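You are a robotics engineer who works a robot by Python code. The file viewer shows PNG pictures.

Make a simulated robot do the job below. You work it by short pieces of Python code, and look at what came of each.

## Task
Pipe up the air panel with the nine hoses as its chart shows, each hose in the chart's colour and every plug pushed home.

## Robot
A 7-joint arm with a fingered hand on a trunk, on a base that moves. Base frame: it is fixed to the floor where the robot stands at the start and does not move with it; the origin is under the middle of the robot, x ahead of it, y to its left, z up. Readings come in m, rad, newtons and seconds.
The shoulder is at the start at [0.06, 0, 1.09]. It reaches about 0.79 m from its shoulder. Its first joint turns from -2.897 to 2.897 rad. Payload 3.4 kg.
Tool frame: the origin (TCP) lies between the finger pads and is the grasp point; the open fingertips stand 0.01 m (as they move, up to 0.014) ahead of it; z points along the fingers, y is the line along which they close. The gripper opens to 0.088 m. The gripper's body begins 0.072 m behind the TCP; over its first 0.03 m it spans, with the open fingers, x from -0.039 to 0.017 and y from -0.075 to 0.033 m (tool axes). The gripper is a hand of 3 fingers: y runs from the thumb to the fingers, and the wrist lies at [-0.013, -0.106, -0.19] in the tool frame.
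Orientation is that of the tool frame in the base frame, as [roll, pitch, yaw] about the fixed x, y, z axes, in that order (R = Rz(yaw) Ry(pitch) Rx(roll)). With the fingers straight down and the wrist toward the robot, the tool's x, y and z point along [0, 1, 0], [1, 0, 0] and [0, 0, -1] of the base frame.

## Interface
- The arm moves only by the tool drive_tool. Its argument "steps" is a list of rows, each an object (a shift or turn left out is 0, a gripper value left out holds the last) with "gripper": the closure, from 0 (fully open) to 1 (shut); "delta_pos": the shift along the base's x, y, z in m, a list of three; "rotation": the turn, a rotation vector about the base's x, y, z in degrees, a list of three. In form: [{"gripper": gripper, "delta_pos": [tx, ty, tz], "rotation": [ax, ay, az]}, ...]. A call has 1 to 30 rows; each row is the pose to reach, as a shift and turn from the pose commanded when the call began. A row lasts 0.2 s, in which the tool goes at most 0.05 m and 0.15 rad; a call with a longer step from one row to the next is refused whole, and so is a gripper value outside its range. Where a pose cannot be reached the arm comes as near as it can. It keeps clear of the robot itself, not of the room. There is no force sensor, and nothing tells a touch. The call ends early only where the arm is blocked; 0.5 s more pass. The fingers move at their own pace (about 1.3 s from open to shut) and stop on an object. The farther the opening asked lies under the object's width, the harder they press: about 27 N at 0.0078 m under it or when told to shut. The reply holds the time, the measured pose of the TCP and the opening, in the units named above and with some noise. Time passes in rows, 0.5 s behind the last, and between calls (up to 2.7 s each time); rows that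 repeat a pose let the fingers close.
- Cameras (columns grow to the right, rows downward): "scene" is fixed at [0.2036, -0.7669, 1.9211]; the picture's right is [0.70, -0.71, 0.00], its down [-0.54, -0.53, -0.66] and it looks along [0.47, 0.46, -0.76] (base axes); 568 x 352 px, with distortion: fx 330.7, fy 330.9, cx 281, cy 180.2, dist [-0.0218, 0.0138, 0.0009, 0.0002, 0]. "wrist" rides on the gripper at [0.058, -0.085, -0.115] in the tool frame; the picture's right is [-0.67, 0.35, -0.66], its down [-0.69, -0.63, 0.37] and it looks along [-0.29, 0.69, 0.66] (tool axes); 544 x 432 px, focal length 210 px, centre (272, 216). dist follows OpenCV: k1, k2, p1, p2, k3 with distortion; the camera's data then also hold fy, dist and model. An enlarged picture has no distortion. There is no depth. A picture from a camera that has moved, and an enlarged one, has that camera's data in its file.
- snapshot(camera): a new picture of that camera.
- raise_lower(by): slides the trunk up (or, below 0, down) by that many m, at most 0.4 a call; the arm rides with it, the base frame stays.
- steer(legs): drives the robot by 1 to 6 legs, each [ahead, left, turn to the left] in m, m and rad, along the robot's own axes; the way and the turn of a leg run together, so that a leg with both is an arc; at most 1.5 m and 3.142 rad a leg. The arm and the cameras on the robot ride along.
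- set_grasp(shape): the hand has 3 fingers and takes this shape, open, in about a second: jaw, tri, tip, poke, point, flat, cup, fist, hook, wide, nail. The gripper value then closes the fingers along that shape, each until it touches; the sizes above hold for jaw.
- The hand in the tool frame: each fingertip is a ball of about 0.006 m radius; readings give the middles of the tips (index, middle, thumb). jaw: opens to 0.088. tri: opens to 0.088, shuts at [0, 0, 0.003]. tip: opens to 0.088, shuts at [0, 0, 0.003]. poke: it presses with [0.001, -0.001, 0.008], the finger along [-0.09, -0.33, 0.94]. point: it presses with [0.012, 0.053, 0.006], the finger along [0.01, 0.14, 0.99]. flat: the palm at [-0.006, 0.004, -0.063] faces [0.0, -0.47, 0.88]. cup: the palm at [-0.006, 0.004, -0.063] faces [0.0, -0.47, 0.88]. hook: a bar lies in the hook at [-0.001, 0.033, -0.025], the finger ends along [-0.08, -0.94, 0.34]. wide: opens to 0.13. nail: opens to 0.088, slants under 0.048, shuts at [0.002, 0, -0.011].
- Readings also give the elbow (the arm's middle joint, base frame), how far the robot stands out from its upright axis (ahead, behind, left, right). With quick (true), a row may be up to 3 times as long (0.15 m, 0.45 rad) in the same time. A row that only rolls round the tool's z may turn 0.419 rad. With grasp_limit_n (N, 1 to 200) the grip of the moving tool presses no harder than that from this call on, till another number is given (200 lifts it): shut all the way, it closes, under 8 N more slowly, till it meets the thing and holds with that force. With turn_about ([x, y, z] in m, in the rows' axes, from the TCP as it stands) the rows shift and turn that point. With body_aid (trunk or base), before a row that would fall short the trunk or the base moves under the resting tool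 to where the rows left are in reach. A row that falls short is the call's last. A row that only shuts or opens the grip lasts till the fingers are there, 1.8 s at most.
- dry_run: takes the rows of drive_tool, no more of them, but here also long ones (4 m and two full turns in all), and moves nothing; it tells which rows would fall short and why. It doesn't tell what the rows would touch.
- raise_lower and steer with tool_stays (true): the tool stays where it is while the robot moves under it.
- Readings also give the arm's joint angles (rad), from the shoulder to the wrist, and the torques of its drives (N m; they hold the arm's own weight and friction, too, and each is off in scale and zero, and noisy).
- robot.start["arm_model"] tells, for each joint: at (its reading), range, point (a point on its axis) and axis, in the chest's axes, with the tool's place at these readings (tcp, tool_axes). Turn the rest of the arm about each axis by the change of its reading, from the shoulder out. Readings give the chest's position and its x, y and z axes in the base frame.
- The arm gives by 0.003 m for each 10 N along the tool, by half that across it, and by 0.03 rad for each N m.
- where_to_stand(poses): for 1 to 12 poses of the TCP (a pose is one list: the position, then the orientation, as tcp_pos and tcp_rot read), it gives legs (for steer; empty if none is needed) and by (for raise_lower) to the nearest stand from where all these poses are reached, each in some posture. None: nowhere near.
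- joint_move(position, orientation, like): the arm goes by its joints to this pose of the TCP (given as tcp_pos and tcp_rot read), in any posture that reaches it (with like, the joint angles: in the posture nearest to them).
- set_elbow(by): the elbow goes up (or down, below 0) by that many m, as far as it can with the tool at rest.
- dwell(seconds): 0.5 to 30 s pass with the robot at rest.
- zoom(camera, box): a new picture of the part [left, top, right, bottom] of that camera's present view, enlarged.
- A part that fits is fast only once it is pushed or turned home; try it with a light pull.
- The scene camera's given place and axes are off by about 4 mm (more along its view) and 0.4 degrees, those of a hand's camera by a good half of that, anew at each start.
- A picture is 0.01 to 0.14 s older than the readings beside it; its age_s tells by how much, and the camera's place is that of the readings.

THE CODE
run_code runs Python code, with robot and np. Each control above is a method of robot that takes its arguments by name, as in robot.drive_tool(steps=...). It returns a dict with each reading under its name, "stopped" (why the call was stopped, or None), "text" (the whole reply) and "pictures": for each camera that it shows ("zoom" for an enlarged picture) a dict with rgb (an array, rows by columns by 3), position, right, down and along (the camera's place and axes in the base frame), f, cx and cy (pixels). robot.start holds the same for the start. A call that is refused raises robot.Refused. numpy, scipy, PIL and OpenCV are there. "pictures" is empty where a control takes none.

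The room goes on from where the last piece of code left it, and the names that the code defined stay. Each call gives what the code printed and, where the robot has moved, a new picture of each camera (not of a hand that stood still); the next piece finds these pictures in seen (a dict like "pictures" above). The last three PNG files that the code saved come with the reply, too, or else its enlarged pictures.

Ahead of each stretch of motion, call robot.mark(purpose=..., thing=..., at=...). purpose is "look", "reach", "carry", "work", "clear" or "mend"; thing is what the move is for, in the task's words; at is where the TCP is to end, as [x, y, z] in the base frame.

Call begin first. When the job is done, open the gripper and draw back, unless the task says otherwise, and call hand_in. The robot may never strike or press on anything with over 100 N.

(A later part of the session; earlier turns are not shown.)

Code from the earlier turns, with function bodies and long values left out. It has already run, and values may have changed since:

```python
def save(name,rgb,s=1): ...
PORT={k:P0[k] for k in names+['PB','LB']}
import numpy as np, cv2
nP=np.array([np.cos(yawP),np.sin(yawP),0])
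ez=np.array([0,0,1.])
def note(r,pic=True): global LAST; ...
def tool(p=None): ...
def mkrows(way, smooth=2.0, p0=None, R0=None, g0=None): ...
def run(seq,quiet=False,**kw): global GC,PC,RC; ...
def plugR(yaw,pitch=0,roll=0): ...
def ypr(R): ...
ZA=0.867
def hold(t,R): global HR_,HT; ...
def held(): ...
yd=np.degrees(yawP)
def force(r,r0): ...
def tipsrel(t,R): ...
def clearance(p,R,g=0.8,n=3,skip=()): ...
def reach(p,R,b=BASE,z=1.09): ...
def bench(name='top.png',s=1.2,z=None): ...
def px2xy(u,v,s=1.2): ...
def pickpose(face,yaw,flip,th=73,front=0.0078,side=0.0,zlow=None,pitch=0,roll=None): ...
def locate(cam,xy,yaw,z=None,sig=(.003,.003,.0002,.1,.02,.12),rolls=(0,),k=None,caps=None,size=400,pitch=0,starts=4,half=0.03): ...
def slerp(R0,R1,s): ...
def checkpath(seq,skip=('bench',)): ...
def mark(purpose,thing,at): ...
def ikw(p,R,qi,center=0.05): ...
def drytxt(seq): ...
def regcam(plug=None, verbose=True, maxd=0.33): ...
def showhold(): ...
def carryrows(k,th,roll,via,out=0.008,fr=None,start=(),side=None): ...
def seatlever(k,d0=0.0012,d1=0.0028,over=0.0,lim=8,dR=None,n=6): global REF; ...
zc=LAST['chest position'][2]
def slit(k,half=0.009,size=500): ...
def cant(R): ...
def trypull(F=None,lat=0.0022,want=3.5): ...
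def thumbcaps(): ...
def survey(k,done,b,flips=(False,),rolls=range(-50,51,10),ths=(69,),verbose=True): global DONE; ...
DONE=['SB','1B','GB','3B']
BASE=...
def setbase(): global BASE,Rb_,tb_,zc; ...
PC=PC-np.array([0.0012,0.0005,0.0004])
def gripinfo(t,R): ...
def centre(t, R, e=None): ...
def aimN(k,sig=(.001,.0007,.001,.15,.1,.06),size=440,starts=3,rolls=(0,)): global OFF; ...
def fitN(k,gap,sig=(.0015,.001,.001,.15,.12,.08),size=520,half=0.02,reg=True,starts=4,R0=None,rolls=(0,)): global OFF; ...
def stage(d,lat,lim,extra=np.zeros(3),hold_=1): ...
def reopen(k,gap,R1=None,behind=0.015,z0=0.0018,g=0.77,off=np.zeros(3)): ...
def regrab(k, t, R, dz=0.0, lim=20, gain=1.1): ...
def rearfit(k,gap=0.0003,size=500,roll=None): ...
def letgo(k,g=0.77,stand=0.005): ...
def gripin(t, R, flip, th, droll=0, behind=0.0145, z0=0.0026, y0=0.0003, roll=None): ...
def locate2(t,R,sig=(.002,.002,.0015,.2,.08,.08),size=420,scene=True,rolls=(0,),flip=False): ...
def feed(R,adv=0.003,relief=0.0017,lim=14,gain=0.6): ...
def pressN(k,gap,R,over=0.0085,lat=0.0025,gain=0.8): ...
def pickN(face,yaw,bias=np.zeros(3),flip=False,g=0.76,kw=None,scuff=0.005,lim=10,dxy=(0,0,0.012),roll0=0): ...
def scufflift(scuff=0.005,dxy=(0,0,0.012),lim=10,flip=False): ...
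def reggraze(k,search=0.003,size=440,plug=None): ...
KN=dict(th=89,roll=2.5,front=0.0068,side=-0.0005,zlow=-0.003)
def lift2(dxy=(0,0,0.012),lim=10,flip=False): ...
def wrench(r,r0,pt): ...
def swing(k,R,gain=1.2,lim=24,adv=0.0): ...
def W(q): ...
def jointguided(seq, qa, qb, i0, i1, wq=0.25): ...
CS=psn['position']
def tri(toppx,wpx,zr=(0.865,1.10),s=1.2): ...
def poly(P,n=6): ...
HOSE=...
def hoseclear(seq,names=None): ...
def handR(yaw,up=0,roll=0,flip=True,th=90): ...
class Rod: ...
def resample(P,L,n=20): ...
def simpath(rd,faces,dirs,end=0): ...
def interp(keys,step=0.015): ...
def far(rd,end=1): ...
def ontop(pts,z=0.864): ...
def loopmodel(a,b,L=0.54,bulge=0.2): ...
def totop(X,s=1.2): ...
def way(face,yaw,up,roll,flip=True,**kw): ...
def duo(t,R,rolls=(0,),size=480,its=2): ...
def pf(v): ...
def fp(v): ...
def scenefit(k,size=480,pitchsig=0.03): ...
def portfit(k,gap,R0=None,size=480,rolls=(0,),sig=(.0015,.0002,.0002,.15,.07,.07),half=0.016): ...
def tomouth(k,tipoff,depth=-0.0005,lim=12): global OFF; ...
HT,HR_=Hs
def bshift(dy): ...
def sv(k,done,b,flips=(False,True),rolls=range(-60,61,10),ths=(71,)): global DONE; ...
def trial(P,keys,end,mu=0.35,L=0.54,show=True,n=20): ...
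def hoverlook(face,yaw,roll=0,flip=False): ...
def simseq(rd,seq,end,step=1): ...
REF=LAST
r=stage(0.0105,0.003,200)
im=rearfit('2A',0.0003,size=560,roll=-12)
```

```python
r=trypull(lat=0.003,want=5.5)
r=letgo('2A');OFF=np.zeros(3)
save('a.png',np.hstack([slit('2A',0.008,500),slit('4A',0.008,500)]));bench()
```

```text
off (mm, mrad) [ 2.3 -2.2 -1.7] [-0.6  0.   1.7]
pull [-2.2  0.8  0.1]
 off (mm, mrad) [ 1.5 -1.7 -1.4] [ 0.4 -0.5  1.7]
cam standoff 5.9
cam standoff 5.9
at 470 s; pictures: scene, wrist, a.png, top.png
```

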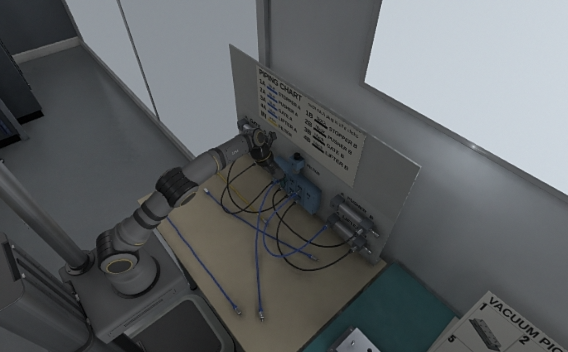

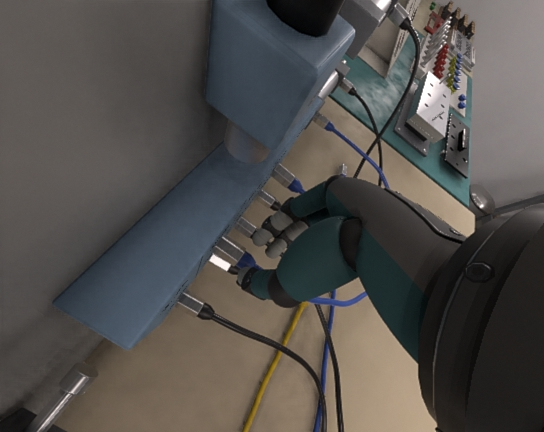

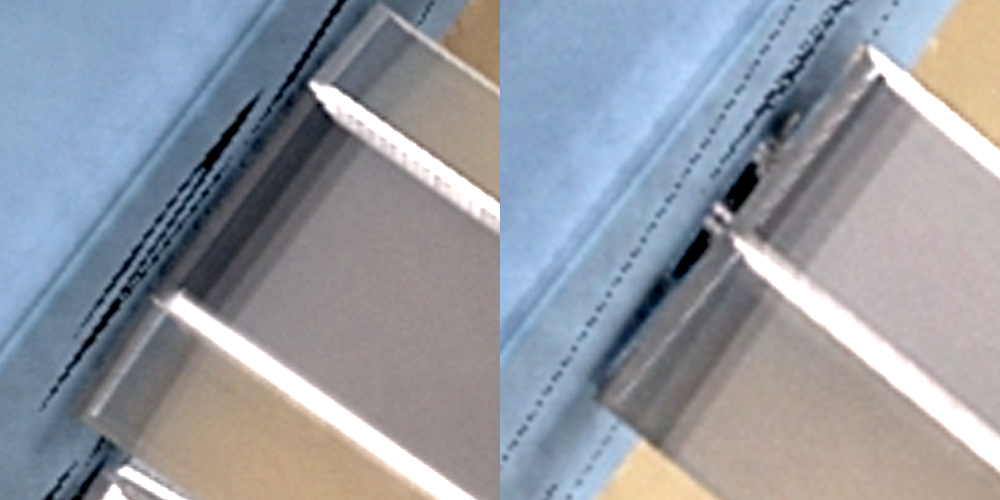

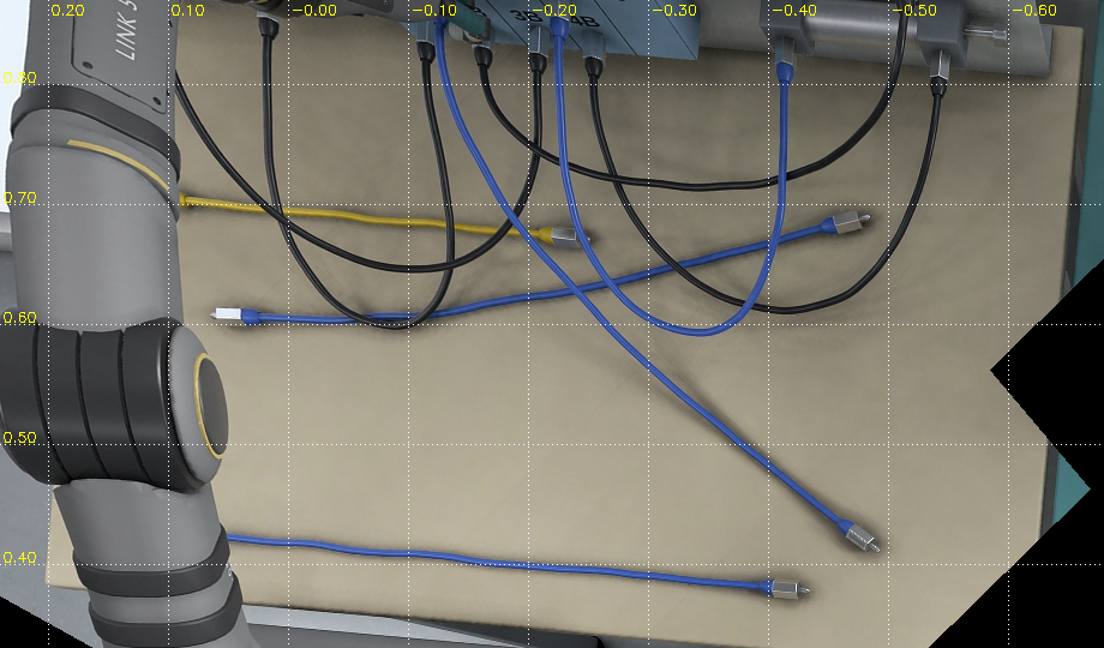

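```python
DONE.append('2A')
t,R,im=locate('scene',px2xy(860,538),-127,rolls=(0,15,-15),size=440);face,yaw=t.copy(),ypr(R)[0];save('a.png',im)
pg,Rg=pickpose(face,yaw,False,**dict(KN,front=0.008));ph=pg+0.035*ez
HOSE['B3']=poly([PORT['2A']-0.03*nP,(0.715,-0.195,0.955),(0.665,-0.215,0.93),(0.60,-0.26,0.885),(0.55,-0.32,0.865)],6)
p1=PC-0.03*nP+0.03*ez
seq=mkrows([dict(p=p1,v=0.022),dict(p=np.array([0.62,-0.30,1.05]),R=slerp(RC,Rg,0.35)),dict(p=ph+np.array([0.03,0.03,0.045]),R=slerp(RC,Rg,0.9)),dict(p=ph,R=Rg,v=0.022,g=0.76)])
checkpath(seq);print(hoseclear(seq[2:]),reach(pg,Rg,BASE,zc),drytxt(seq+[(pg,Rg,0.76)]))
q=np.array(LAST['joint angles'])
for p,Rr,g in seq[::2]: q,e=ikw(p,Rr,q,center=0.0);print(p.round(3),q.round(2),round(e,4))
```

```text
scene face [ 0.4161 -0.4851  0.8676] ypr [-127.    -0.5   25.2] score 0.60
21 rows; least clearance (0, ('finger-plug2A', 16.7)) every row is in reach
(0.0452, 0, 'finger', 'B1') 0.49300443608819017 every row is in reach
[ 0.776 -0.198  1.002] [ 0.31  0.78  0.63  1.19 -0.91  1.22  2.1 ] 0.0
[ 0.747 -0.201  1.025] [ 0.38  0.65  0.66  1.32 -0.86  1.24  2.12] 0.0
[ 0.702 -0.235  1.036] [ 0.47  0.55  0.64  1.42 -0.77  1.32  2.25] 0.0
[ 0.655 -0.272  1.044] [ 0.55  0.47  0.61  1.48 -0.67  1.41  2.36] 0.0
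[ 0.61  -0.309  1.043] [ 0.63  0.43  0.56  1.52 -0.58  1.48  2.46] 0.0
[ 0.571 -0.342  1.021] [ 0.7   0.45  0.49  1.55 -0.52  1.51  2.6 ] 0.0
[ 0.533 -0.375  0.997] [ 0.76  0.5   0.42  1.56 -0.46  1.53  2.71] 0.0
[ 0.494 -0.408  0.974] [ 0.83  0.57  0.35  1.52 -0.41  1.56  2.82] 0.0
[ 0.458 -0.44   0.95 ] [ 0.91  0.67  0.27  1.46 -0.35  1.58  2.91] 0.0
[ 0.433 -0.463  0.92 ] [ 0.95  0.77  0.22  1.38 -0.31  1.58  2.97] 0.0
[ 0.423 -0.474  0.903] [ 0.97  0.84  0.19  1.33 -0.29  1.58  2.99] 0.0
at 470 s; pictures: scene, wrist, a.png
```

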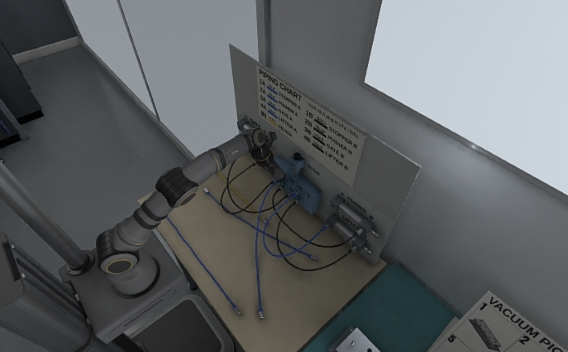

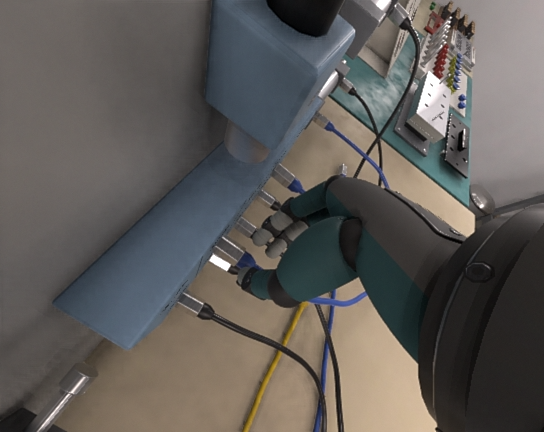

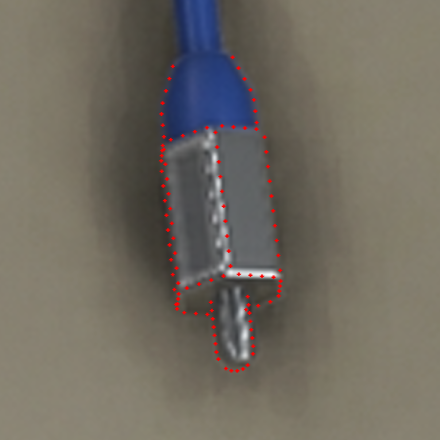

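```python
mark('reach','free plug of the blue hose for PUSHER A',pg)
r=run(seq)
t2,y2,r2,bias,im=hoverlook(face,yaw,25);save('a.png',im)
```

```text
t 474.5 stopped None tcp [0.4228, -0.4751, 0.9031] open 0.0218 tips [[0.0043, 0.0163, 0.0034], [-0.0099, 0.0173, 0.0029], [-0.0002, -0.0173, 0.0017]] 
 q [0.944, 0.845, 0.155, 1.312, -0.272, 1.587, 2.978] tau [0.53, -12.14, 0.49, -4.12, -0.1, 0.31, 0.04] elbow [0.3327, -0.309, 1.2359] trunk [-0.563, 0.027]
 off (mm, mrad) [ 0.9 -2.9 -1.4] [-1.1  3.5  2.6]
wrist face [ 0.4163 -0.4879  0.8676] ypr [-127.1   -0.2   33.6] score 0.55
bias [ 0.9 -2.9 -1.4] face diff [ 0.2 -2.9 -0. ]
at 474 s; pictures: scene, wrist, a.png
```

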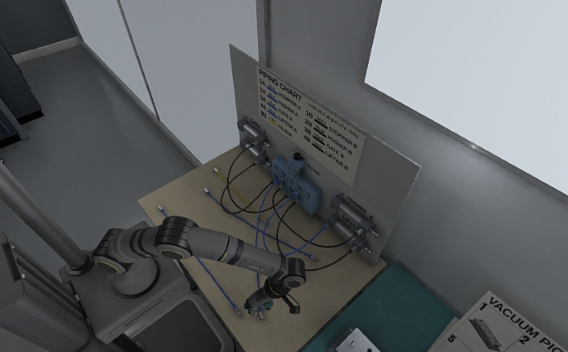

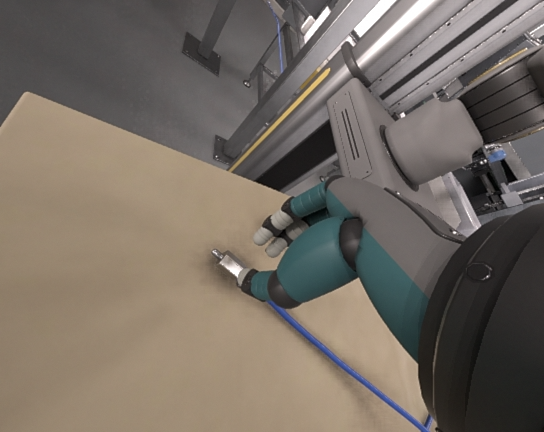

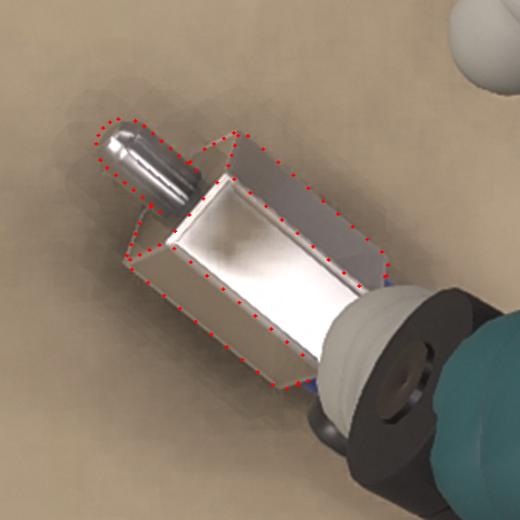

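```python
t,R,im0=pickN(t2,y2,bias=bias*0.8,kw=dict(th=83,roll=2.5,front=0.0085,side=-0.0005,zlow=-0.003),roll0=31);save('a.png',im0);print(LAST['fingertips'])
```

```text
off (mm, mrad) [-0.4 -2.8  2.9] [ 2.4 -3.4  1.3]
open 0.0076
score 0.50 [ 0.4146 -0.4859  0.8665] [-124.     0.    36.5]
in hand: face [11.5  0.6  7.1] pinch [-2.4  1.3  5.5] tilt 83.1 side -3.0
tips on plug [[-7.9, -8.1, 2.6], [-22.0, -8.4, 0.7], [-11.5, 12.6, 3.7]]
depth 5.8 flats off by -4
[[0.0044, 0.009, 0.0033], [-0.0098, 0.0101, 0.0035], [-0.0002, -0.0115, 0.0026]]
at 477 s; pictures: scene, wrist, a.png
```

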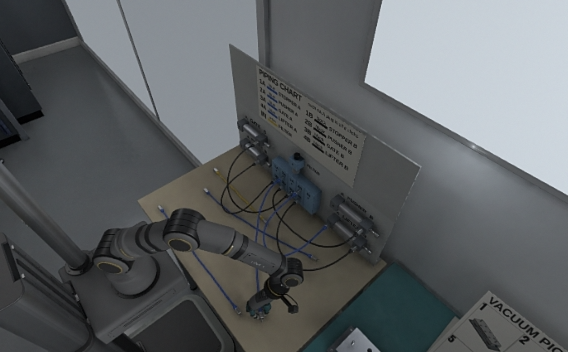

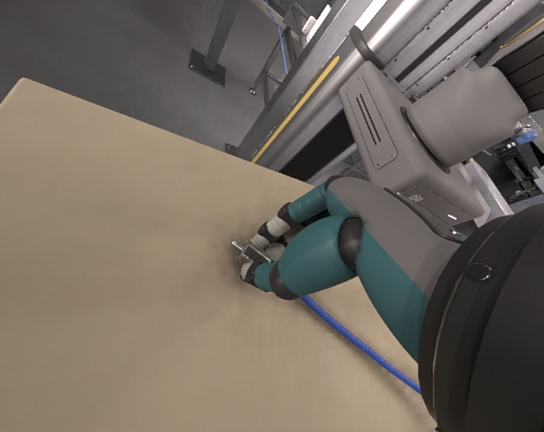

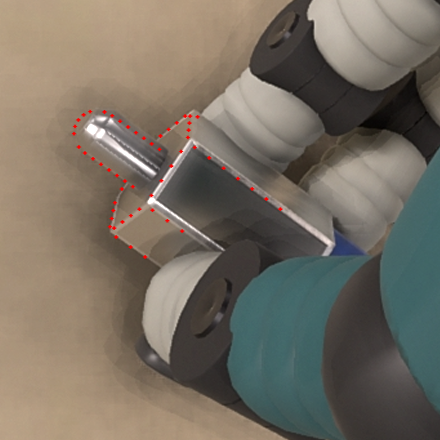

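```python
t,s=centre(t,R,np.zeros(3));hold(t,R)
mark('carry','blue hose plug to PUSHER A',PORT['PA']-0.014*nP)
t,R,im=lift2(dxy=(0.004,0.0,0.012),lim=12);showhold();save('a.png',im)
sv('PA',DONE,BASE,flips=(False,),rolls=range(-30,11,10),ths=(72,75,78))
```

```text
off (mm, mrad) [-0.2 -1.7 -1.4] [ 0.3 -3.9  1.4]
open 0.0069 [[0.0044, 0.009, 0.0033], [-0.0088, 0.0102, 0.0036], [0.0001, -0.0109, 0.0027]]
score 0.55 [ 0.4199 -0.4859  0.8881] [-123.    -2.1   39.1]
in hand: face [12.  -1.   4.4] pinch [-1.9  0.   3.2] tilt 85.0 side -4.1
tips on plug [[-8.6, -9.7, -0.5], [-21.7, -9.9, -2.0], [-11.5, 10.4, 0.6]]
depth 2.8 flats off by -7
in hand: face [12.2 -1.3  3.9] pinch [-1.7 -0.3  2.7] tilt 85.0 side -4.1
  PA N 72 -30:finger-Pbarrel 8 r529 | -20:finger-Pbarrel 6 r537 | -10:finger-Pbarrel 6 r547 | 0:finger-Pbarrel 6 r560
  PA N 75 -30:cam-plate 6 r538 | -20:finger-Pbarrel 6 r546 | -10:finger-Pbarrel 5 r557
  PA N 78
at 479 s; pictures: scene, wrist, a.png
```

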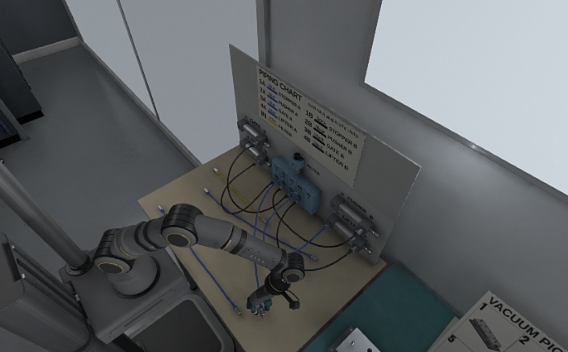

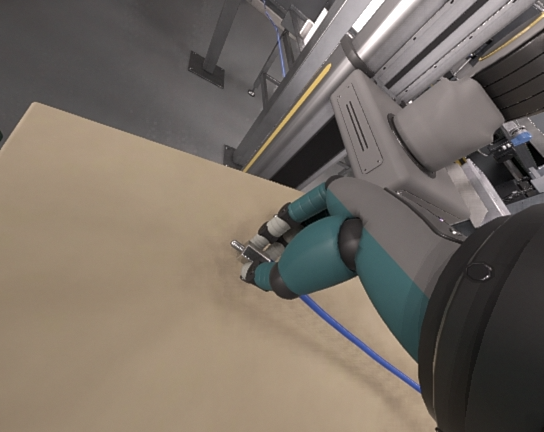

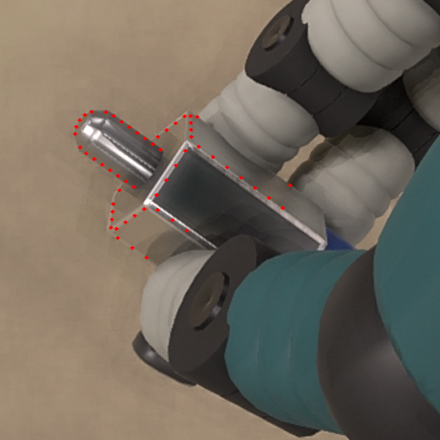

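```python
B1t=[(557,40),(560,130),(572,210),(595,270),(640,315),(695,332),(745,316),(773,265),(782,180),(785,90)]
zs=[0.98,0.972,0.96,0.945,0.93,0.925,0.93,0.94,0.952,0.948]
def lift3(px,zs): 
    return np.array([CS+(np.r_[px2xy(u,v),ZA]-CS)*((CS[2]-z)/(CS[2]-ZA)) for (u,v),z in zip(px,zs)])
H=lift3(B1t,zs);print(H.round(3).tolist(),resample([PORT['4A']]+list(H)+[PORT['LA']],0.545)[1]);HOSE['B1']=poly(H,5)
def simlog(rd,seq,end,other):
    f0=rd.X[0 if end==0 else -1];d0=(seq[0][1]@HR_)[:,0]
    for i,(p,Rr,g) in enumerate(seq):
        f=p+Rr@HT;d=(Rr@HR_)[:,0];n=max(1,int(np.ceil(np.linalg.norm(f-f0)/0.02)));ss=np.linspace(0,1,n+1)[1:]
        simpath(rd,[f0+(f-f0)*s for s in ss],[(d0+(d-d0)*s)/np.linalg.norm(d0+(d-d0)*s) for s in ss],end);f0,d0=f,d
        P=poly(rd.X,5);H=HOSE[other];dxy=np.linalg.norm(P[:,None,:2]-H[None,:,:2],axis=2);m=dxy<0.008;dz=(P[:,None,2]-H[None,:,2])
        e=np.diff(rd.X,axis=0);l=np.linalg.norm(e,axis=1);tt=e/l[:,None];an=np.degrees(np.arccos(np.clip((tt[1:]*tt[:-1]).sum(1),-1,1)))
        if i%2==0: print(i,f.round(3),'xy %.3f'%dxy.min(),'dz',(dz[m].min().round(3) if m.any() else None),'tension %.2f'%(3000*(l-rd.l)).max(),'bend at hand %.0f'%an[0 if end==0 else -1])
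    return rd
t,R=held();P=[t,t-0.03*R[:,0],(0.50,-0.38,0.868),(0.56,-0.30,0.868),(0.62,-0.245,0.895),(0.70,-0.20,0.945),PORT['2A']-0.03*nP,PORT['2A']]
def mk():
    rd=Rod(resample(P,0.545)[0],0.545,0.14,0.6,0.35);rd.clamp(0,t,R[:,0]);rd.clamp(1,PORT['2A'],nP);rd.step(2);return rd
seq=carryrows('PA',75,-15,[np.array([0.46,-0.45,1.03]),np.array([0.56,-0.47,1.12]),np.array([0.69,-0.445,1.09])],fr=(0.15,0.5,0.88));checkpath(seq);print(hoseclear(seq,['B1','K2','K4']))
rd=simlog(mk(),seq,0,'B1');print(rd.X.round(3)[::2].tolist())
```

```text
[[0.769, -0.282, 0.98], [0.707, -0.28, 0.972], [0.652, -0.283, 0.96], [0.613, -0.293, 0.945], [0.584, -0.321, 0.93], [0.572, -0.362, 0.925], [0.583, -0.404, 0.93], [0.619, -0.429, 0.94], [0.679, -0.44, 0.952], [0.75, -0.441, 0.948]] 0.5430819217235516
at home [('cam-plate', -1.6), ('finger-PA', 4.1), ('finger-Pbarrel', 6.4)] reach 0.559
22 rows; least clearance (21, ('cam-plate', 16.1)) every row is in reach
(0.0743, 17, 'finger', 'K2')
0 [ 0.423 -0.483  0.899] xy 0.040 dz None tension 0.06 bend at hand 4
2 [ 0.438 -0.474  0.958] xy 0.059 dz None tension -0.01 bend at hand 6
4 [ 0.459 -0.465  1.022] xy 0.072 dz None tension -0.01 bend at hand 7
6 [ 0.495 -0.47   1.06 ] xy 0.070 dz None tension 0.02 bend at hand 7
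8 [ 0.535 -0.477  1.093] xy 0.059 dz None tension 0.06 bend at hand 7
10 [ 0.575 -0.479  1.116] xy 0.042 dz None tension 0.08 bend at hand 7
12 [ 0.62  -0.469  1.108] xy 0.017 dz None tension 0.08 bend at hand 7
14 [ 0.666 -0.458  1.098] xy 0.001 dz 0.108 tension 0.09 bend at hand 7
16 [ 0.711 -0.447  1.082] xy 0.001 dz 0.023 tension 0.09 bend at hand 7
18 [ 0.75  -0.438  1.057] xy 0.003 dz -0.017 tension 0.09 bend at hand 7
20 [ 0.769 -0.439  1.05 ] xy 0.001 dz -0.024 tension 0.09 bend at hand 7
[[0.771, -0.44, 1.049], [0.715, -0.436, 1.036], [0.667, -0.424, 1.007], [0.631, -0.398, 0.972], [0.611, -0.355, 0.941], [0.612, -0.3, 0.925], [0.636, -0.249, 0.929], [0.676, -0.214, 0.948], [0.725, -0.197, 0.97], [0.781, -0.196, 0.982]]
at 479 s; pictures: scene, wrist
```

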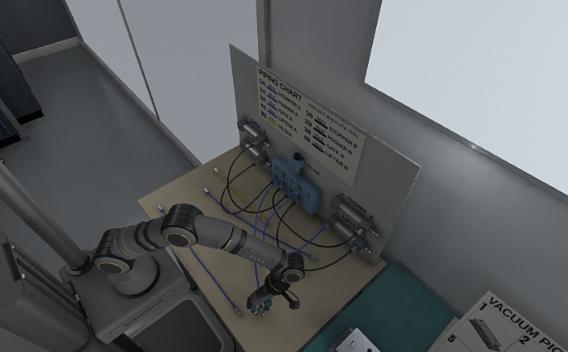

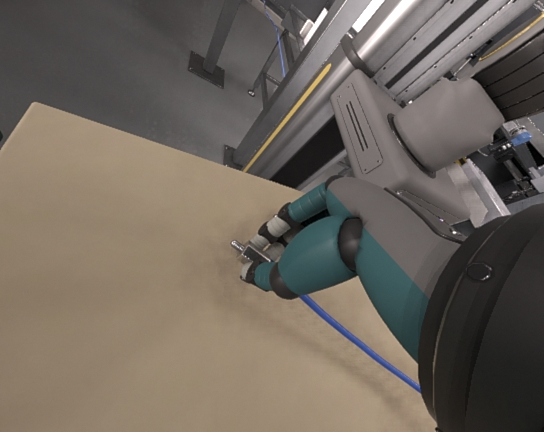

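```python
seq=carryrows('PA',74,-15,[np.array([0.46,-0.45,1.03]),np.array([0.56,-0.47,1.12]),np.array([0.69,-0.445,1.095])],fr=(0.15,0.5,0.88),side=0);checkpath(seq)
if 'every row' in drytxt(seq):
    r=run(seq+[seq[-1]],grasp_limit_n=18);REF=LAST
    t,R,im=aimN('PA',rolls=(0,-12,12));e=OFF.copy();e2,im2=reggraze('PA',size=440,plug=(t,R));save('a.png',np.hstack([im,im2]))
```

```text
at home [('finger-PA', 2.6), ('finger-Pbarrel', 4.8), ('cam-plate', 7.8)] reach 0.549
23 rows; least clearance (22, ('finger-PA', 19.3)) every row is in reach
t 484.4 stopped None tcp [0.7592, -0.4424, 1.0505] open 0.0045 tips [[0.0032, 0.0091, 0.0044], [-0.0083, 0.0086, 0.0034], [-0.0016, -0.0104, 0.0031]] 
 q [0.278, 0.796, 0.079, 1.051, -1.056, 1.023, 1.854] tau [0.21, -14.18, 0.07, -5.05, -0.52, -0.09, 0.02] elbow [0.4149, -0.1965, 1.246] trunk [-0.563, 0.027]
 off (mm, mrad) [-0.7 -0.8 -1.7] [1.9 0.9 1.3]
reg [] res 0.0 hand shift (in,left,up) [0. 0. 0.]
score 0.59 roll 22 slide -0.0
in hand: face [12.2 -1.1  2.7] pinch [-1.8 -0.5  3.1] tilt 91.7 side -2.7
tip to PA: in -9.3 left -0.4 up 1.0 | axis left 7.1 up 16.3 deg
tips on plug [[-9.5, -9.8, 1.3], [-21.0, -8.4, 2.3], [-13.4, 9.5, -2.8]]
depth 3.0 flats off by -8
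PA rim 0.38 shift [ 0.4 -0.5  0.6]
at 485 s; pictures: scene, wrist, a.png
```

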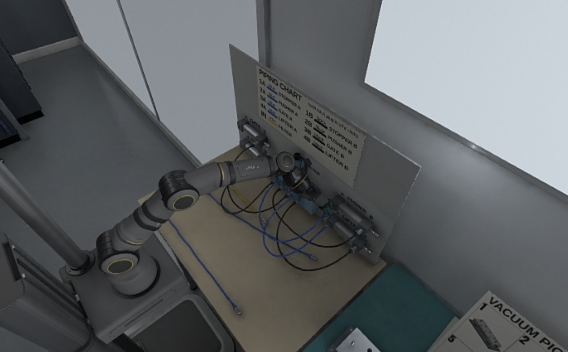

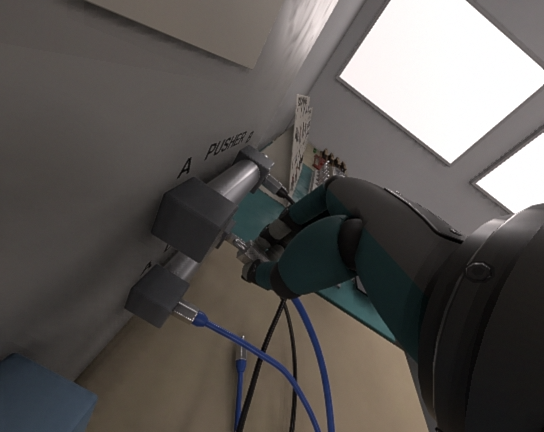

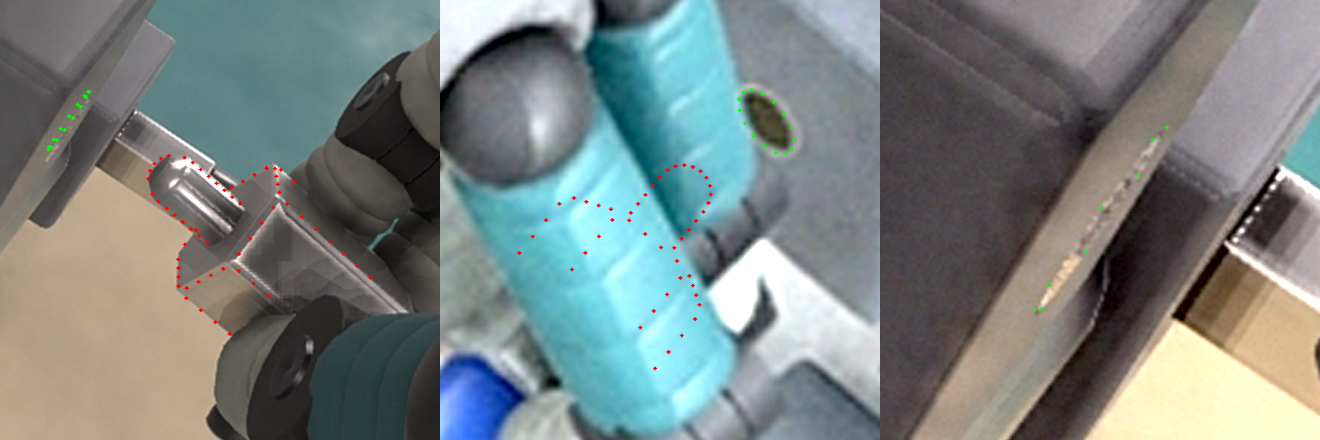

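```python
OFF=e2.copy()
mark('work','blue plug into PUSHER A',PORT['PA']-0.012*nP)
r=seatlever('PA',d0=0.0004,d1=0.0010,over=2.0,lim=8);print(force(LAST,REF),LAST['fingertips'])
t,R,im=fitN('PA',0.0065,reg=False,rolls=(0,-10,10));save('a.png',np.hstack([im,slit('PA',0.012,520)]))
```

```text
t 486.3 stopped None tcp [0.7677, -0.4412, 1.0518] open 0.0043 tips [[0.006, 0.0089, 0.0047], [-0.0083, 0.0086, 0.0034], [-0.0013, -0.0118, 0.0033]] 
 q [0.269, 0.853, 0.086, 0.948, -1.04, 1.061, 1.812] tau [-2.22, -16.34, 1.48, -7.4, -0.63, -1.19, 0.17] elbow [0.4223, -0.1984, 1.2343] trunk [-0.563, 0.027]
 off (mm, mrad) [-1.7 -3.7 -2.4] [ 0.3  5.2 -3.1]
[4.3 2.3 3.5] [[0.006, 0.0089, 0.0047], [-0.0083, 0.0086, 0.0034], [-0.0013, -0.0118, 0.0033]]
score 0.60 gap 7.7 roll 23 tip to PA: in 2.2 left 0.7 up 1.2 | axis left 6.3 up 6.6 deg
in hand: face [12.2 -2.3  4.5] pinch [-1.7 -1.2  2.7] tilt 82.4 side -4.5
tips on plug [[-7.0, -10.5, 2.0], [-21.2, -9.3, 1.0], [-12.7, 10.0, -3.4]]
depth 2.9 flats off by -9
cam standoff -3.0
at 487 s; pictures: scene, wrist, a.png
```

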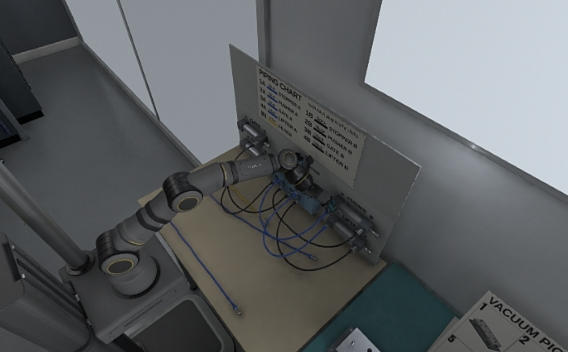

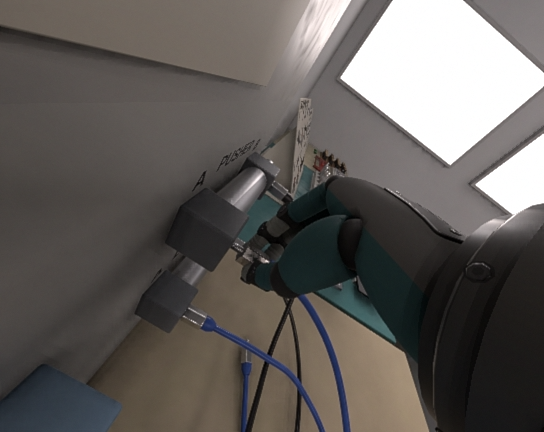

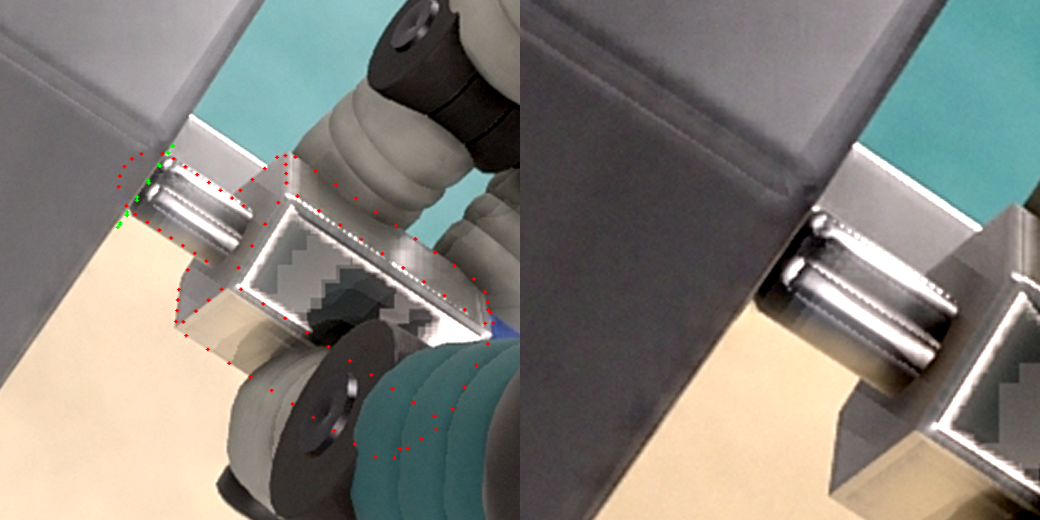

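```python
r=feed(R,adv=0.0028,relief=0.0012,lim=10,gain=0.8)
t,R,im=fitN('PA',0.006,reg=False,R0=R);save('a.png',np.hstack([im,slit('PA',0.012,520)]))
```

```text
off (mm, mrad) [-2.4 -1.9 -1.8] [ 0.9  7.1 -1.9]
force [6.3 0.6 1.8]
score 0.64 gap 6.4 roll 22 tip to PA: in 3.6 left -1.0 up -0.8 | axis left -2.9 up 1.5 deg
in hand: face [10.7  0.3  7.2] pinch [-2.8 -0.5  3.6] tilt 75.1 side 3.2
tips on plug [[-6.4, -9.8, 2.5], [-18.9, -9.4, 1.3], [-11.9, 10.3, -1.5]]
depth 4.4 flats off by -7
cam standoff -5.0
at 488 s; pictures: scene, wrist, a.png
```

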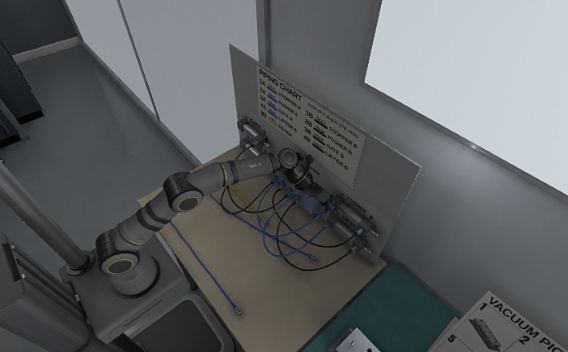

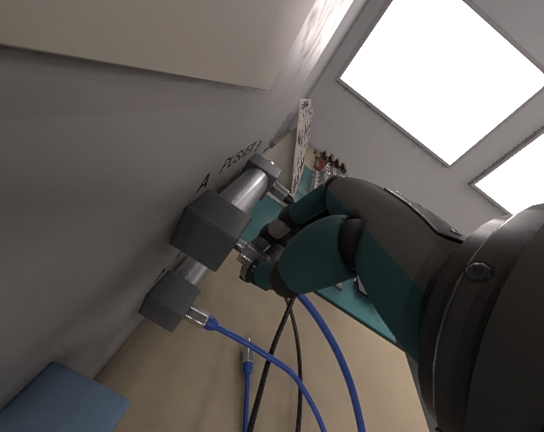

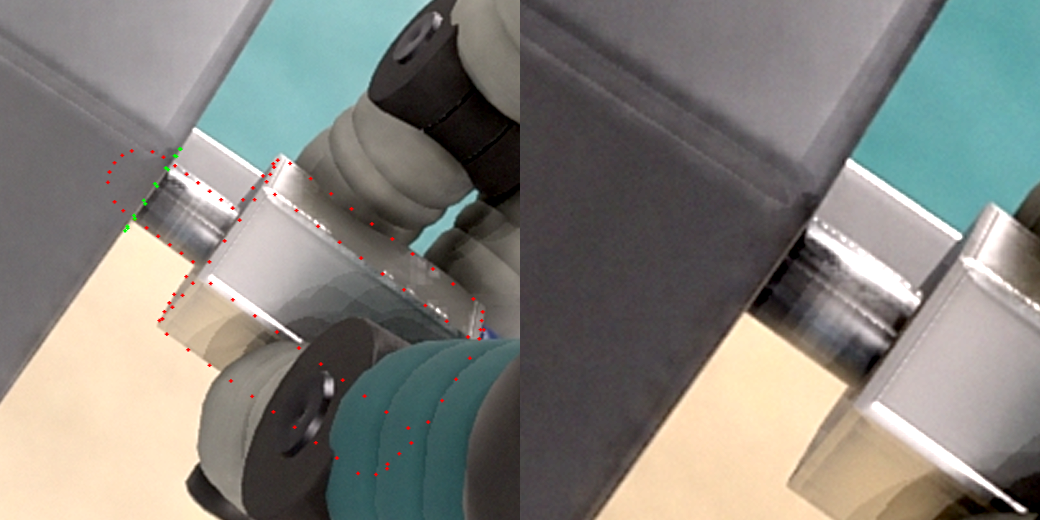

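```python
r=run([(PC+pf([-0.001,-0.0005,0]),RC,1.0)]*2,grasp_limit_n=200,quiet=True);print(force(r,REF),r['fingertips'])
r=stage(0.0065,0.0012,200)
t,R,im=fitN('PA',0.0035,reg=False,R0=R);save('a.png',np.hstack([im,slit('PA',0.012,520)]))
```

```text
off (mm, mrad) [-1.5 -1.4 -0.7] [ 1.8  4.9 -0.8]
[5.3 1.7 2.2] [[0.0048, 0.01, 0.0034], [-0.0078, 0.0094, 0.0029], [0.0003, -0.0097, 0.0031]]
 off (mm, mrad) [-5.1 -5.2 -1. ] [-0.8  7.9 -3.3]
force [10.8  3.2  2.2] [[0.0042, 0.009, 0.0038], [-0.0078, 0.0094, 0.0029], [-0.0016, -0.0096, 0.0023]]
score 0.64 gap 4.5 roll 21 tip to PA: in 5.5 left -2.3 up -1.0 | axis left 2.1 up -1.2 deg
in hand: face [ 9.6 -0.5  7. ] pinch [-3.8  0.1  3.1] tilt 73.9 side -2.4
tips on plug [[-6.5, -8.5, 3.9], [-18.3, -9.1, 1.5], [-11.7, 9.6, -1.2]]
depth 4.2 flats off by -6
cam standoff -8.3
at 489 s; pictures: scene, wrist, a.png
```

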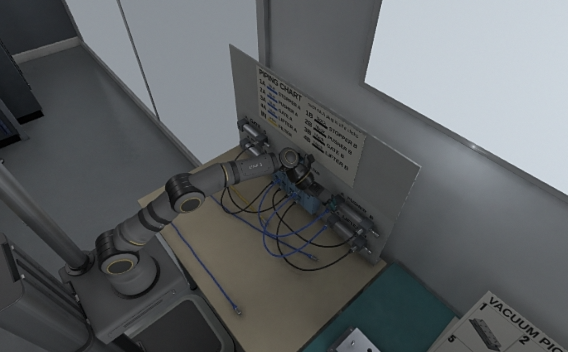

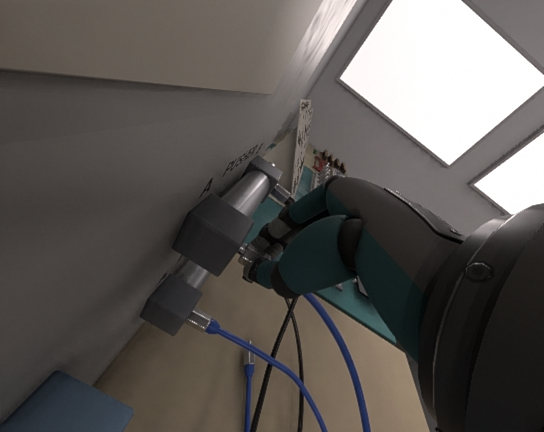

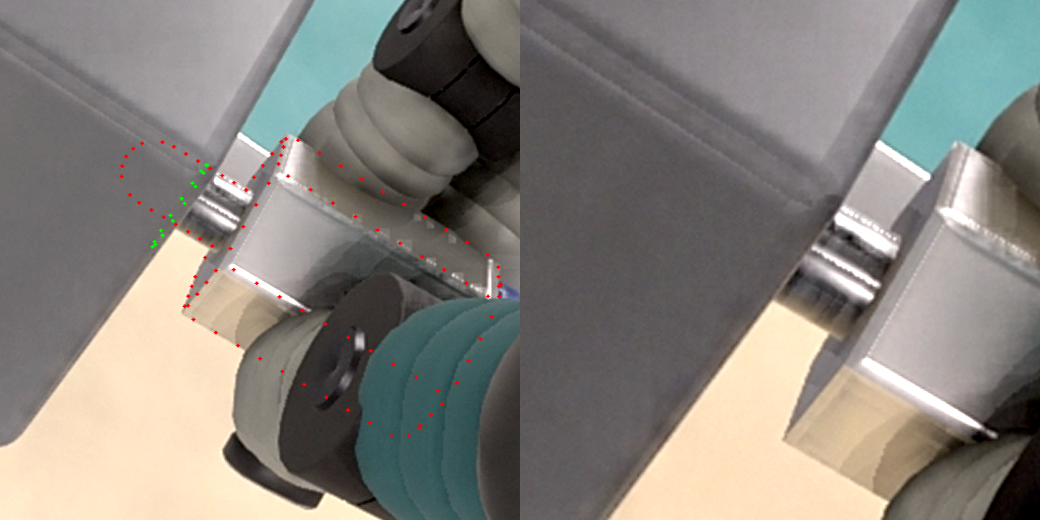

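```python
r=stage(0.008,0.0018,200)
im=rearfit('PA',0.0005,size=520,roll=21);save('a.png',np.hstack([im,slit('PA',0.012,520)]));tp,Rt=tool();print(clearance(tp,Rt,0.85,4))
```

```text
off (mm, mrad) [-6.8 -4.6 -1.2] [  1.9  10.2 -10.3]
force [19.4  2.9  3.6] [[0.0041, 0.0101, 0.0039], [-0.0078, 0.0094, 0.0029], [-0.0016, -0.0096, 0.0023]]
standoff -15.6 score 0.00 gap 0.5 roll 21 tip to PA: in 9.5 left -0.0 up 0.0 | axis left -0.0 up 0.0 deg
tips on plug [[-3.9, -10.3, 2.7], [-15.6, -10.1, 0.4], [-9.7, 8.7, -2.4]]
cam standoff -15.6
[('finger-PA', -1.6), ('finger-Pbarrel', 1.1), ('cam-plate', 1.6), ('thumb-PA', 3.5)]
at 491 s; pictures: scene, wrist, a.png
```

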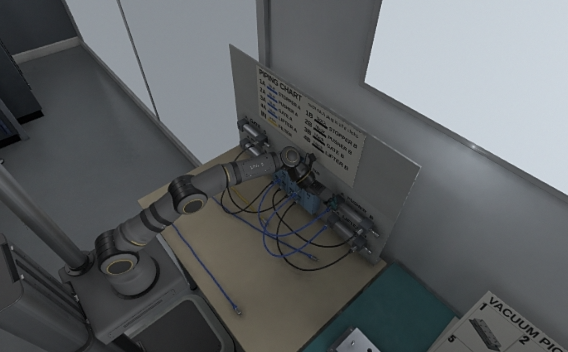

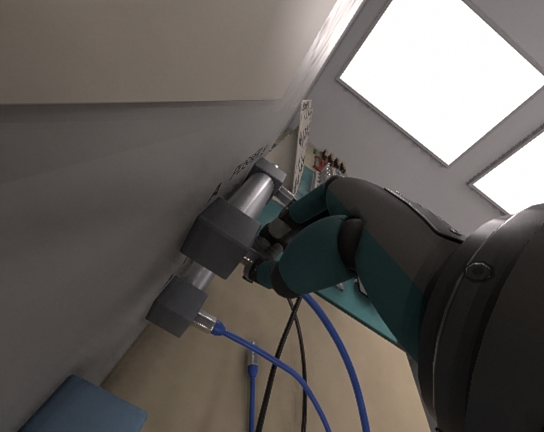

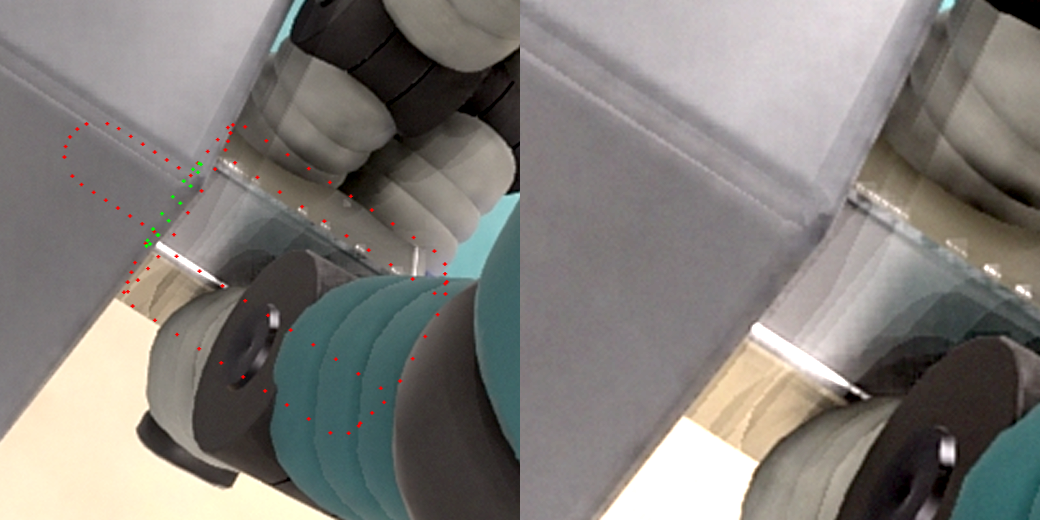

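```python
r=trypull(lat=0.003,want=6.0)
r=letgo('PA');OFF=np.zeros(3)
save('a.png',np.hstack([slit(k,0.008,400) for k in ('PA','LA','PB','LB')]));bench()
```

```text
off (mm, mrad) [ 2.5 -2.3 -1.3] [2.1 0.5 0.1]
pull [-4.4  2.5  1.3]
 off (mm, mrad) [ 1.1 -1.8 -0.7] [2.4 1.8 1.9]
cam standoff 6.5
cam standoff 6.5
cam standoff 6.5
cam standoff 6.5
at 493 s; pictures: scene, wrist, a.png, top.png
```

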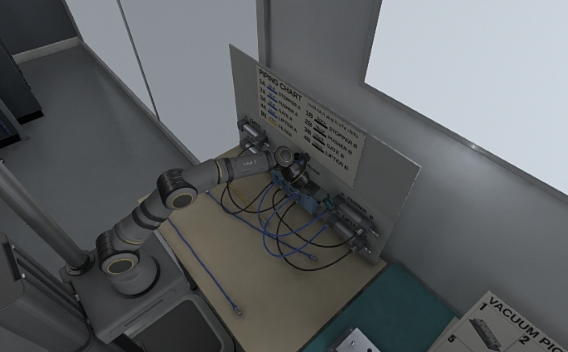

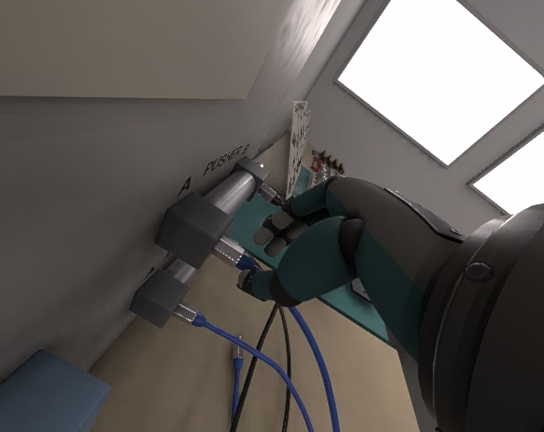

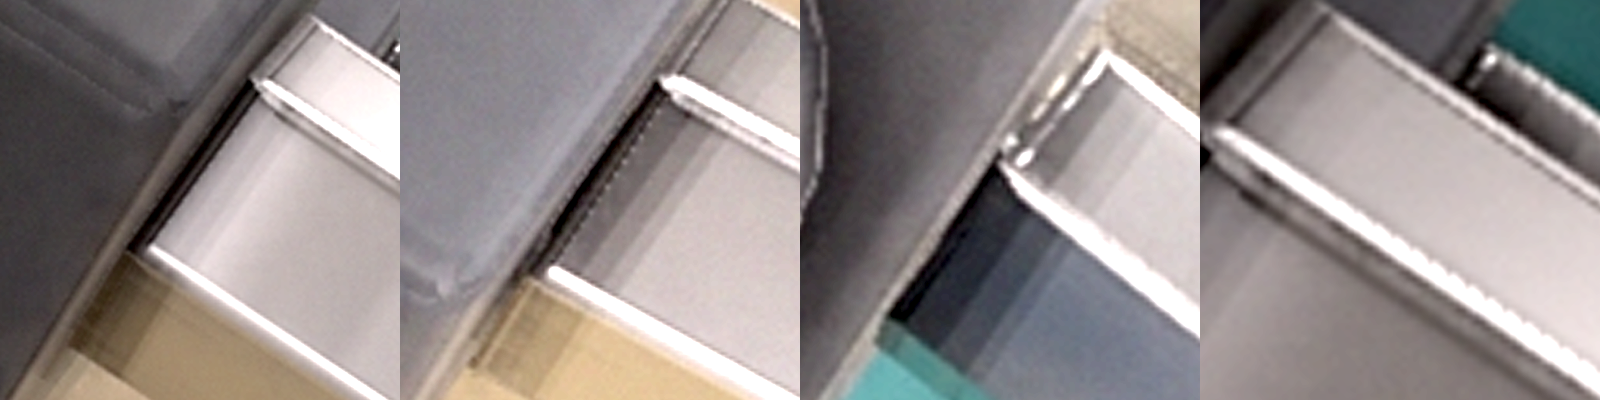

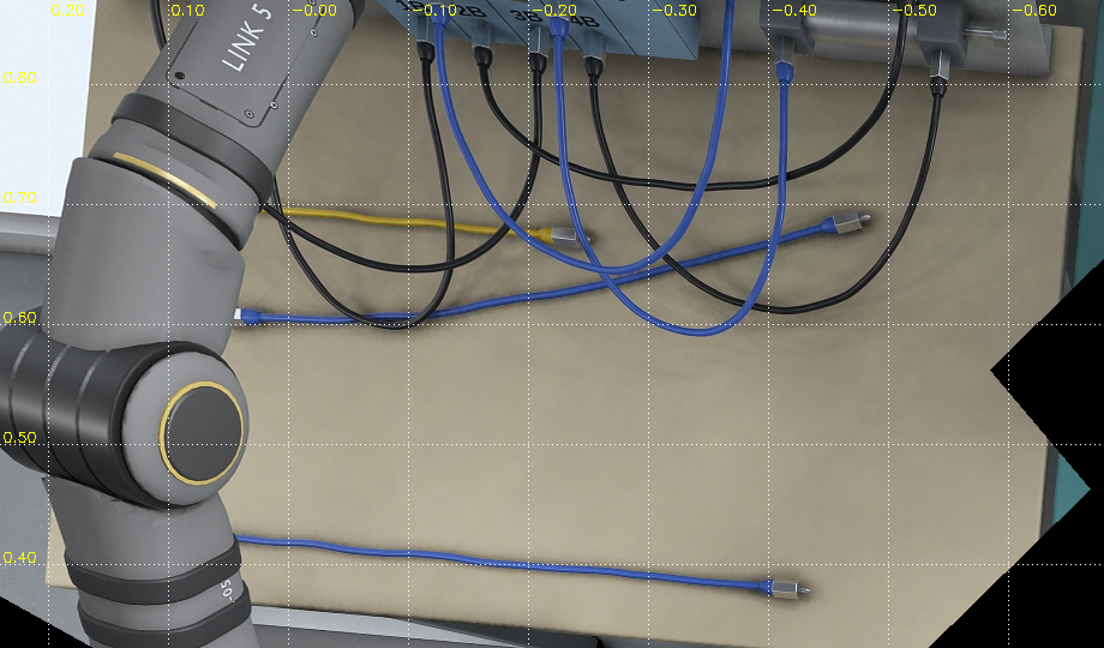

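```python
DONE.append('PA');HOSE['B3']=poly(loopmodel('2A','PA')[1:-1]+np.array([0,0,0.012]),4)
face=np.r_[px2xy(145,195),ZA];yaw=84.
pg,Rg=pickpose(face,yaw,False,**dict(KN,front=0.0085));ph=pg+0.035*ez
p1=PC-0.03*nP+0.03*ez
seq=mkrows([dict(p=p1,v=0.022),dict(p=np.array([0.62,-0.20,1.09]),R=slerp(RC,Rg,0.4)),dict(p=np.array([0.62,0.05,1.02]),R=slerp(RC,Rg,0.85)),dict(p=ph+np.array([-0.01,0,0.025]),R=Rg,v=0.035),dict(p=ph,v=0.02,g=0.76)])
checkpath(seq);print(hoseclear(seq[2:]),reach(pg,Rg,BASE,zc),drytxt(seq+[(pg,Rg,0.76)]))
if 'every row' in drytxt(seq) and hoseclear(seq[2:])[0]>0.015:
    mark('reach','yellow hose plug for IN',pg);r=run(seq)
    t2,y2,r2,bias,im=hoverlook(face,yaw,0);save('a.png',im)
```

```text
22 rows; least clearance (0, ('thumb-plugPA', 18.3)) every row is in reach
(0.0371, 0, 'finger', 'B3') 0.45113749705109846 every row is in reach
t 497.8 stopped None tcp [0.7081, 0.1039, 0.9026] open 0.0204 tips [[0.005, 0.016, 0.0031], [-0.0088, 0.0165, 0.0034], [0.0002, -0.0178, 0.0027]] 
 q [-0.244, 0.742, 0.476, 1.581, -1.18, 0.651, 1.454] tau [-0.09, -11.36, 1.71, -4.21, -0.31, -0.2, 0.07] elbow [0.4082, -0.0793, 1.2613] trunk [-0.563, 0.027]
 off (mm, mrad) [ 0.8 -0.8 -0.7] [-2.5  3.7 -1. ]
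wrist face [0.7069 0.1153 0.8677] ypr [84.6  0.2  1.7] score 0.53
bias [ 0.8 -0.8 -0.7] face diff [-0.6 -3.8  0.1]
at 498 s; pictures: scene, wrist, a.png
```

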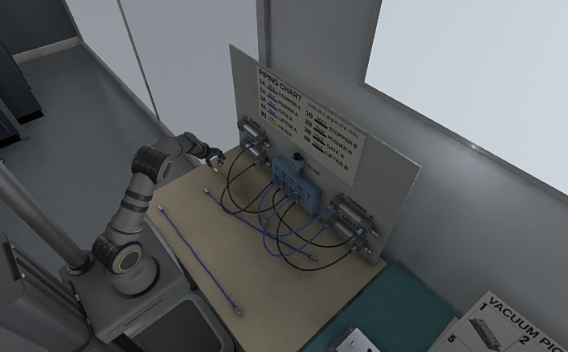

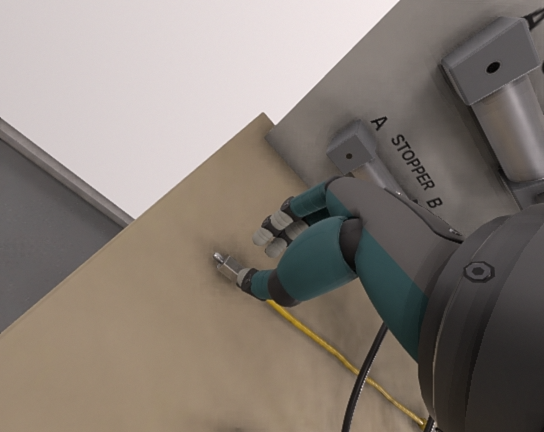

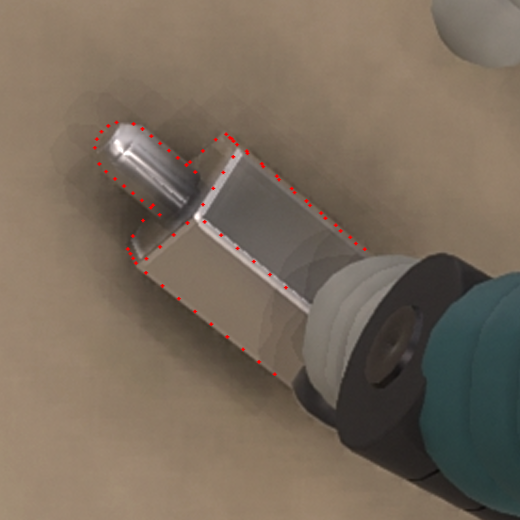

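```python
t,R,im0=pickN(t2,y2,bias=(bias+np.array([0.0005,-0.0012,0]))/2,kw=dict(KN,front=0.0085));t,s=centre(t,R,np.zeros(3));hold(t,R);tipsrel(t,R);gripinfo(t,R);save('a.png',im0);print(LAST['fingertips'])
```

```text
off (mm, mrad) [ 1.3 -2.2  1. ] [-1.6 -0.8 -3.2]
open 0.0119
score 0.53 [0.7091 0.1145 0.868 ] [83.9  0.4 -5.3]
in hand: face [14.  -0.1  1.7] pinch [ 0.  -0.2  1.4] tilt 88.8 side 0.5
tips on plug [[-8.9, -12.2, -2.0], [-23.9, -11.3, -3.1], [-13.9, 11.0, -0.1]]
depth 1.4 flats off by -22
tips on plug [[-8.6, -11.7, -1.1], [-23.6, -10.8, -2.2], [-13.7, 11.5, 0.8]]
depth 2.3 flats off by -22
[[0.005, 0.0121, 0.003], [-0.01, 0.0111, 0.0038], [0.0002, -0.0112, 0.002]]
at 501 s; pictures: scene, wrist, a.png
```

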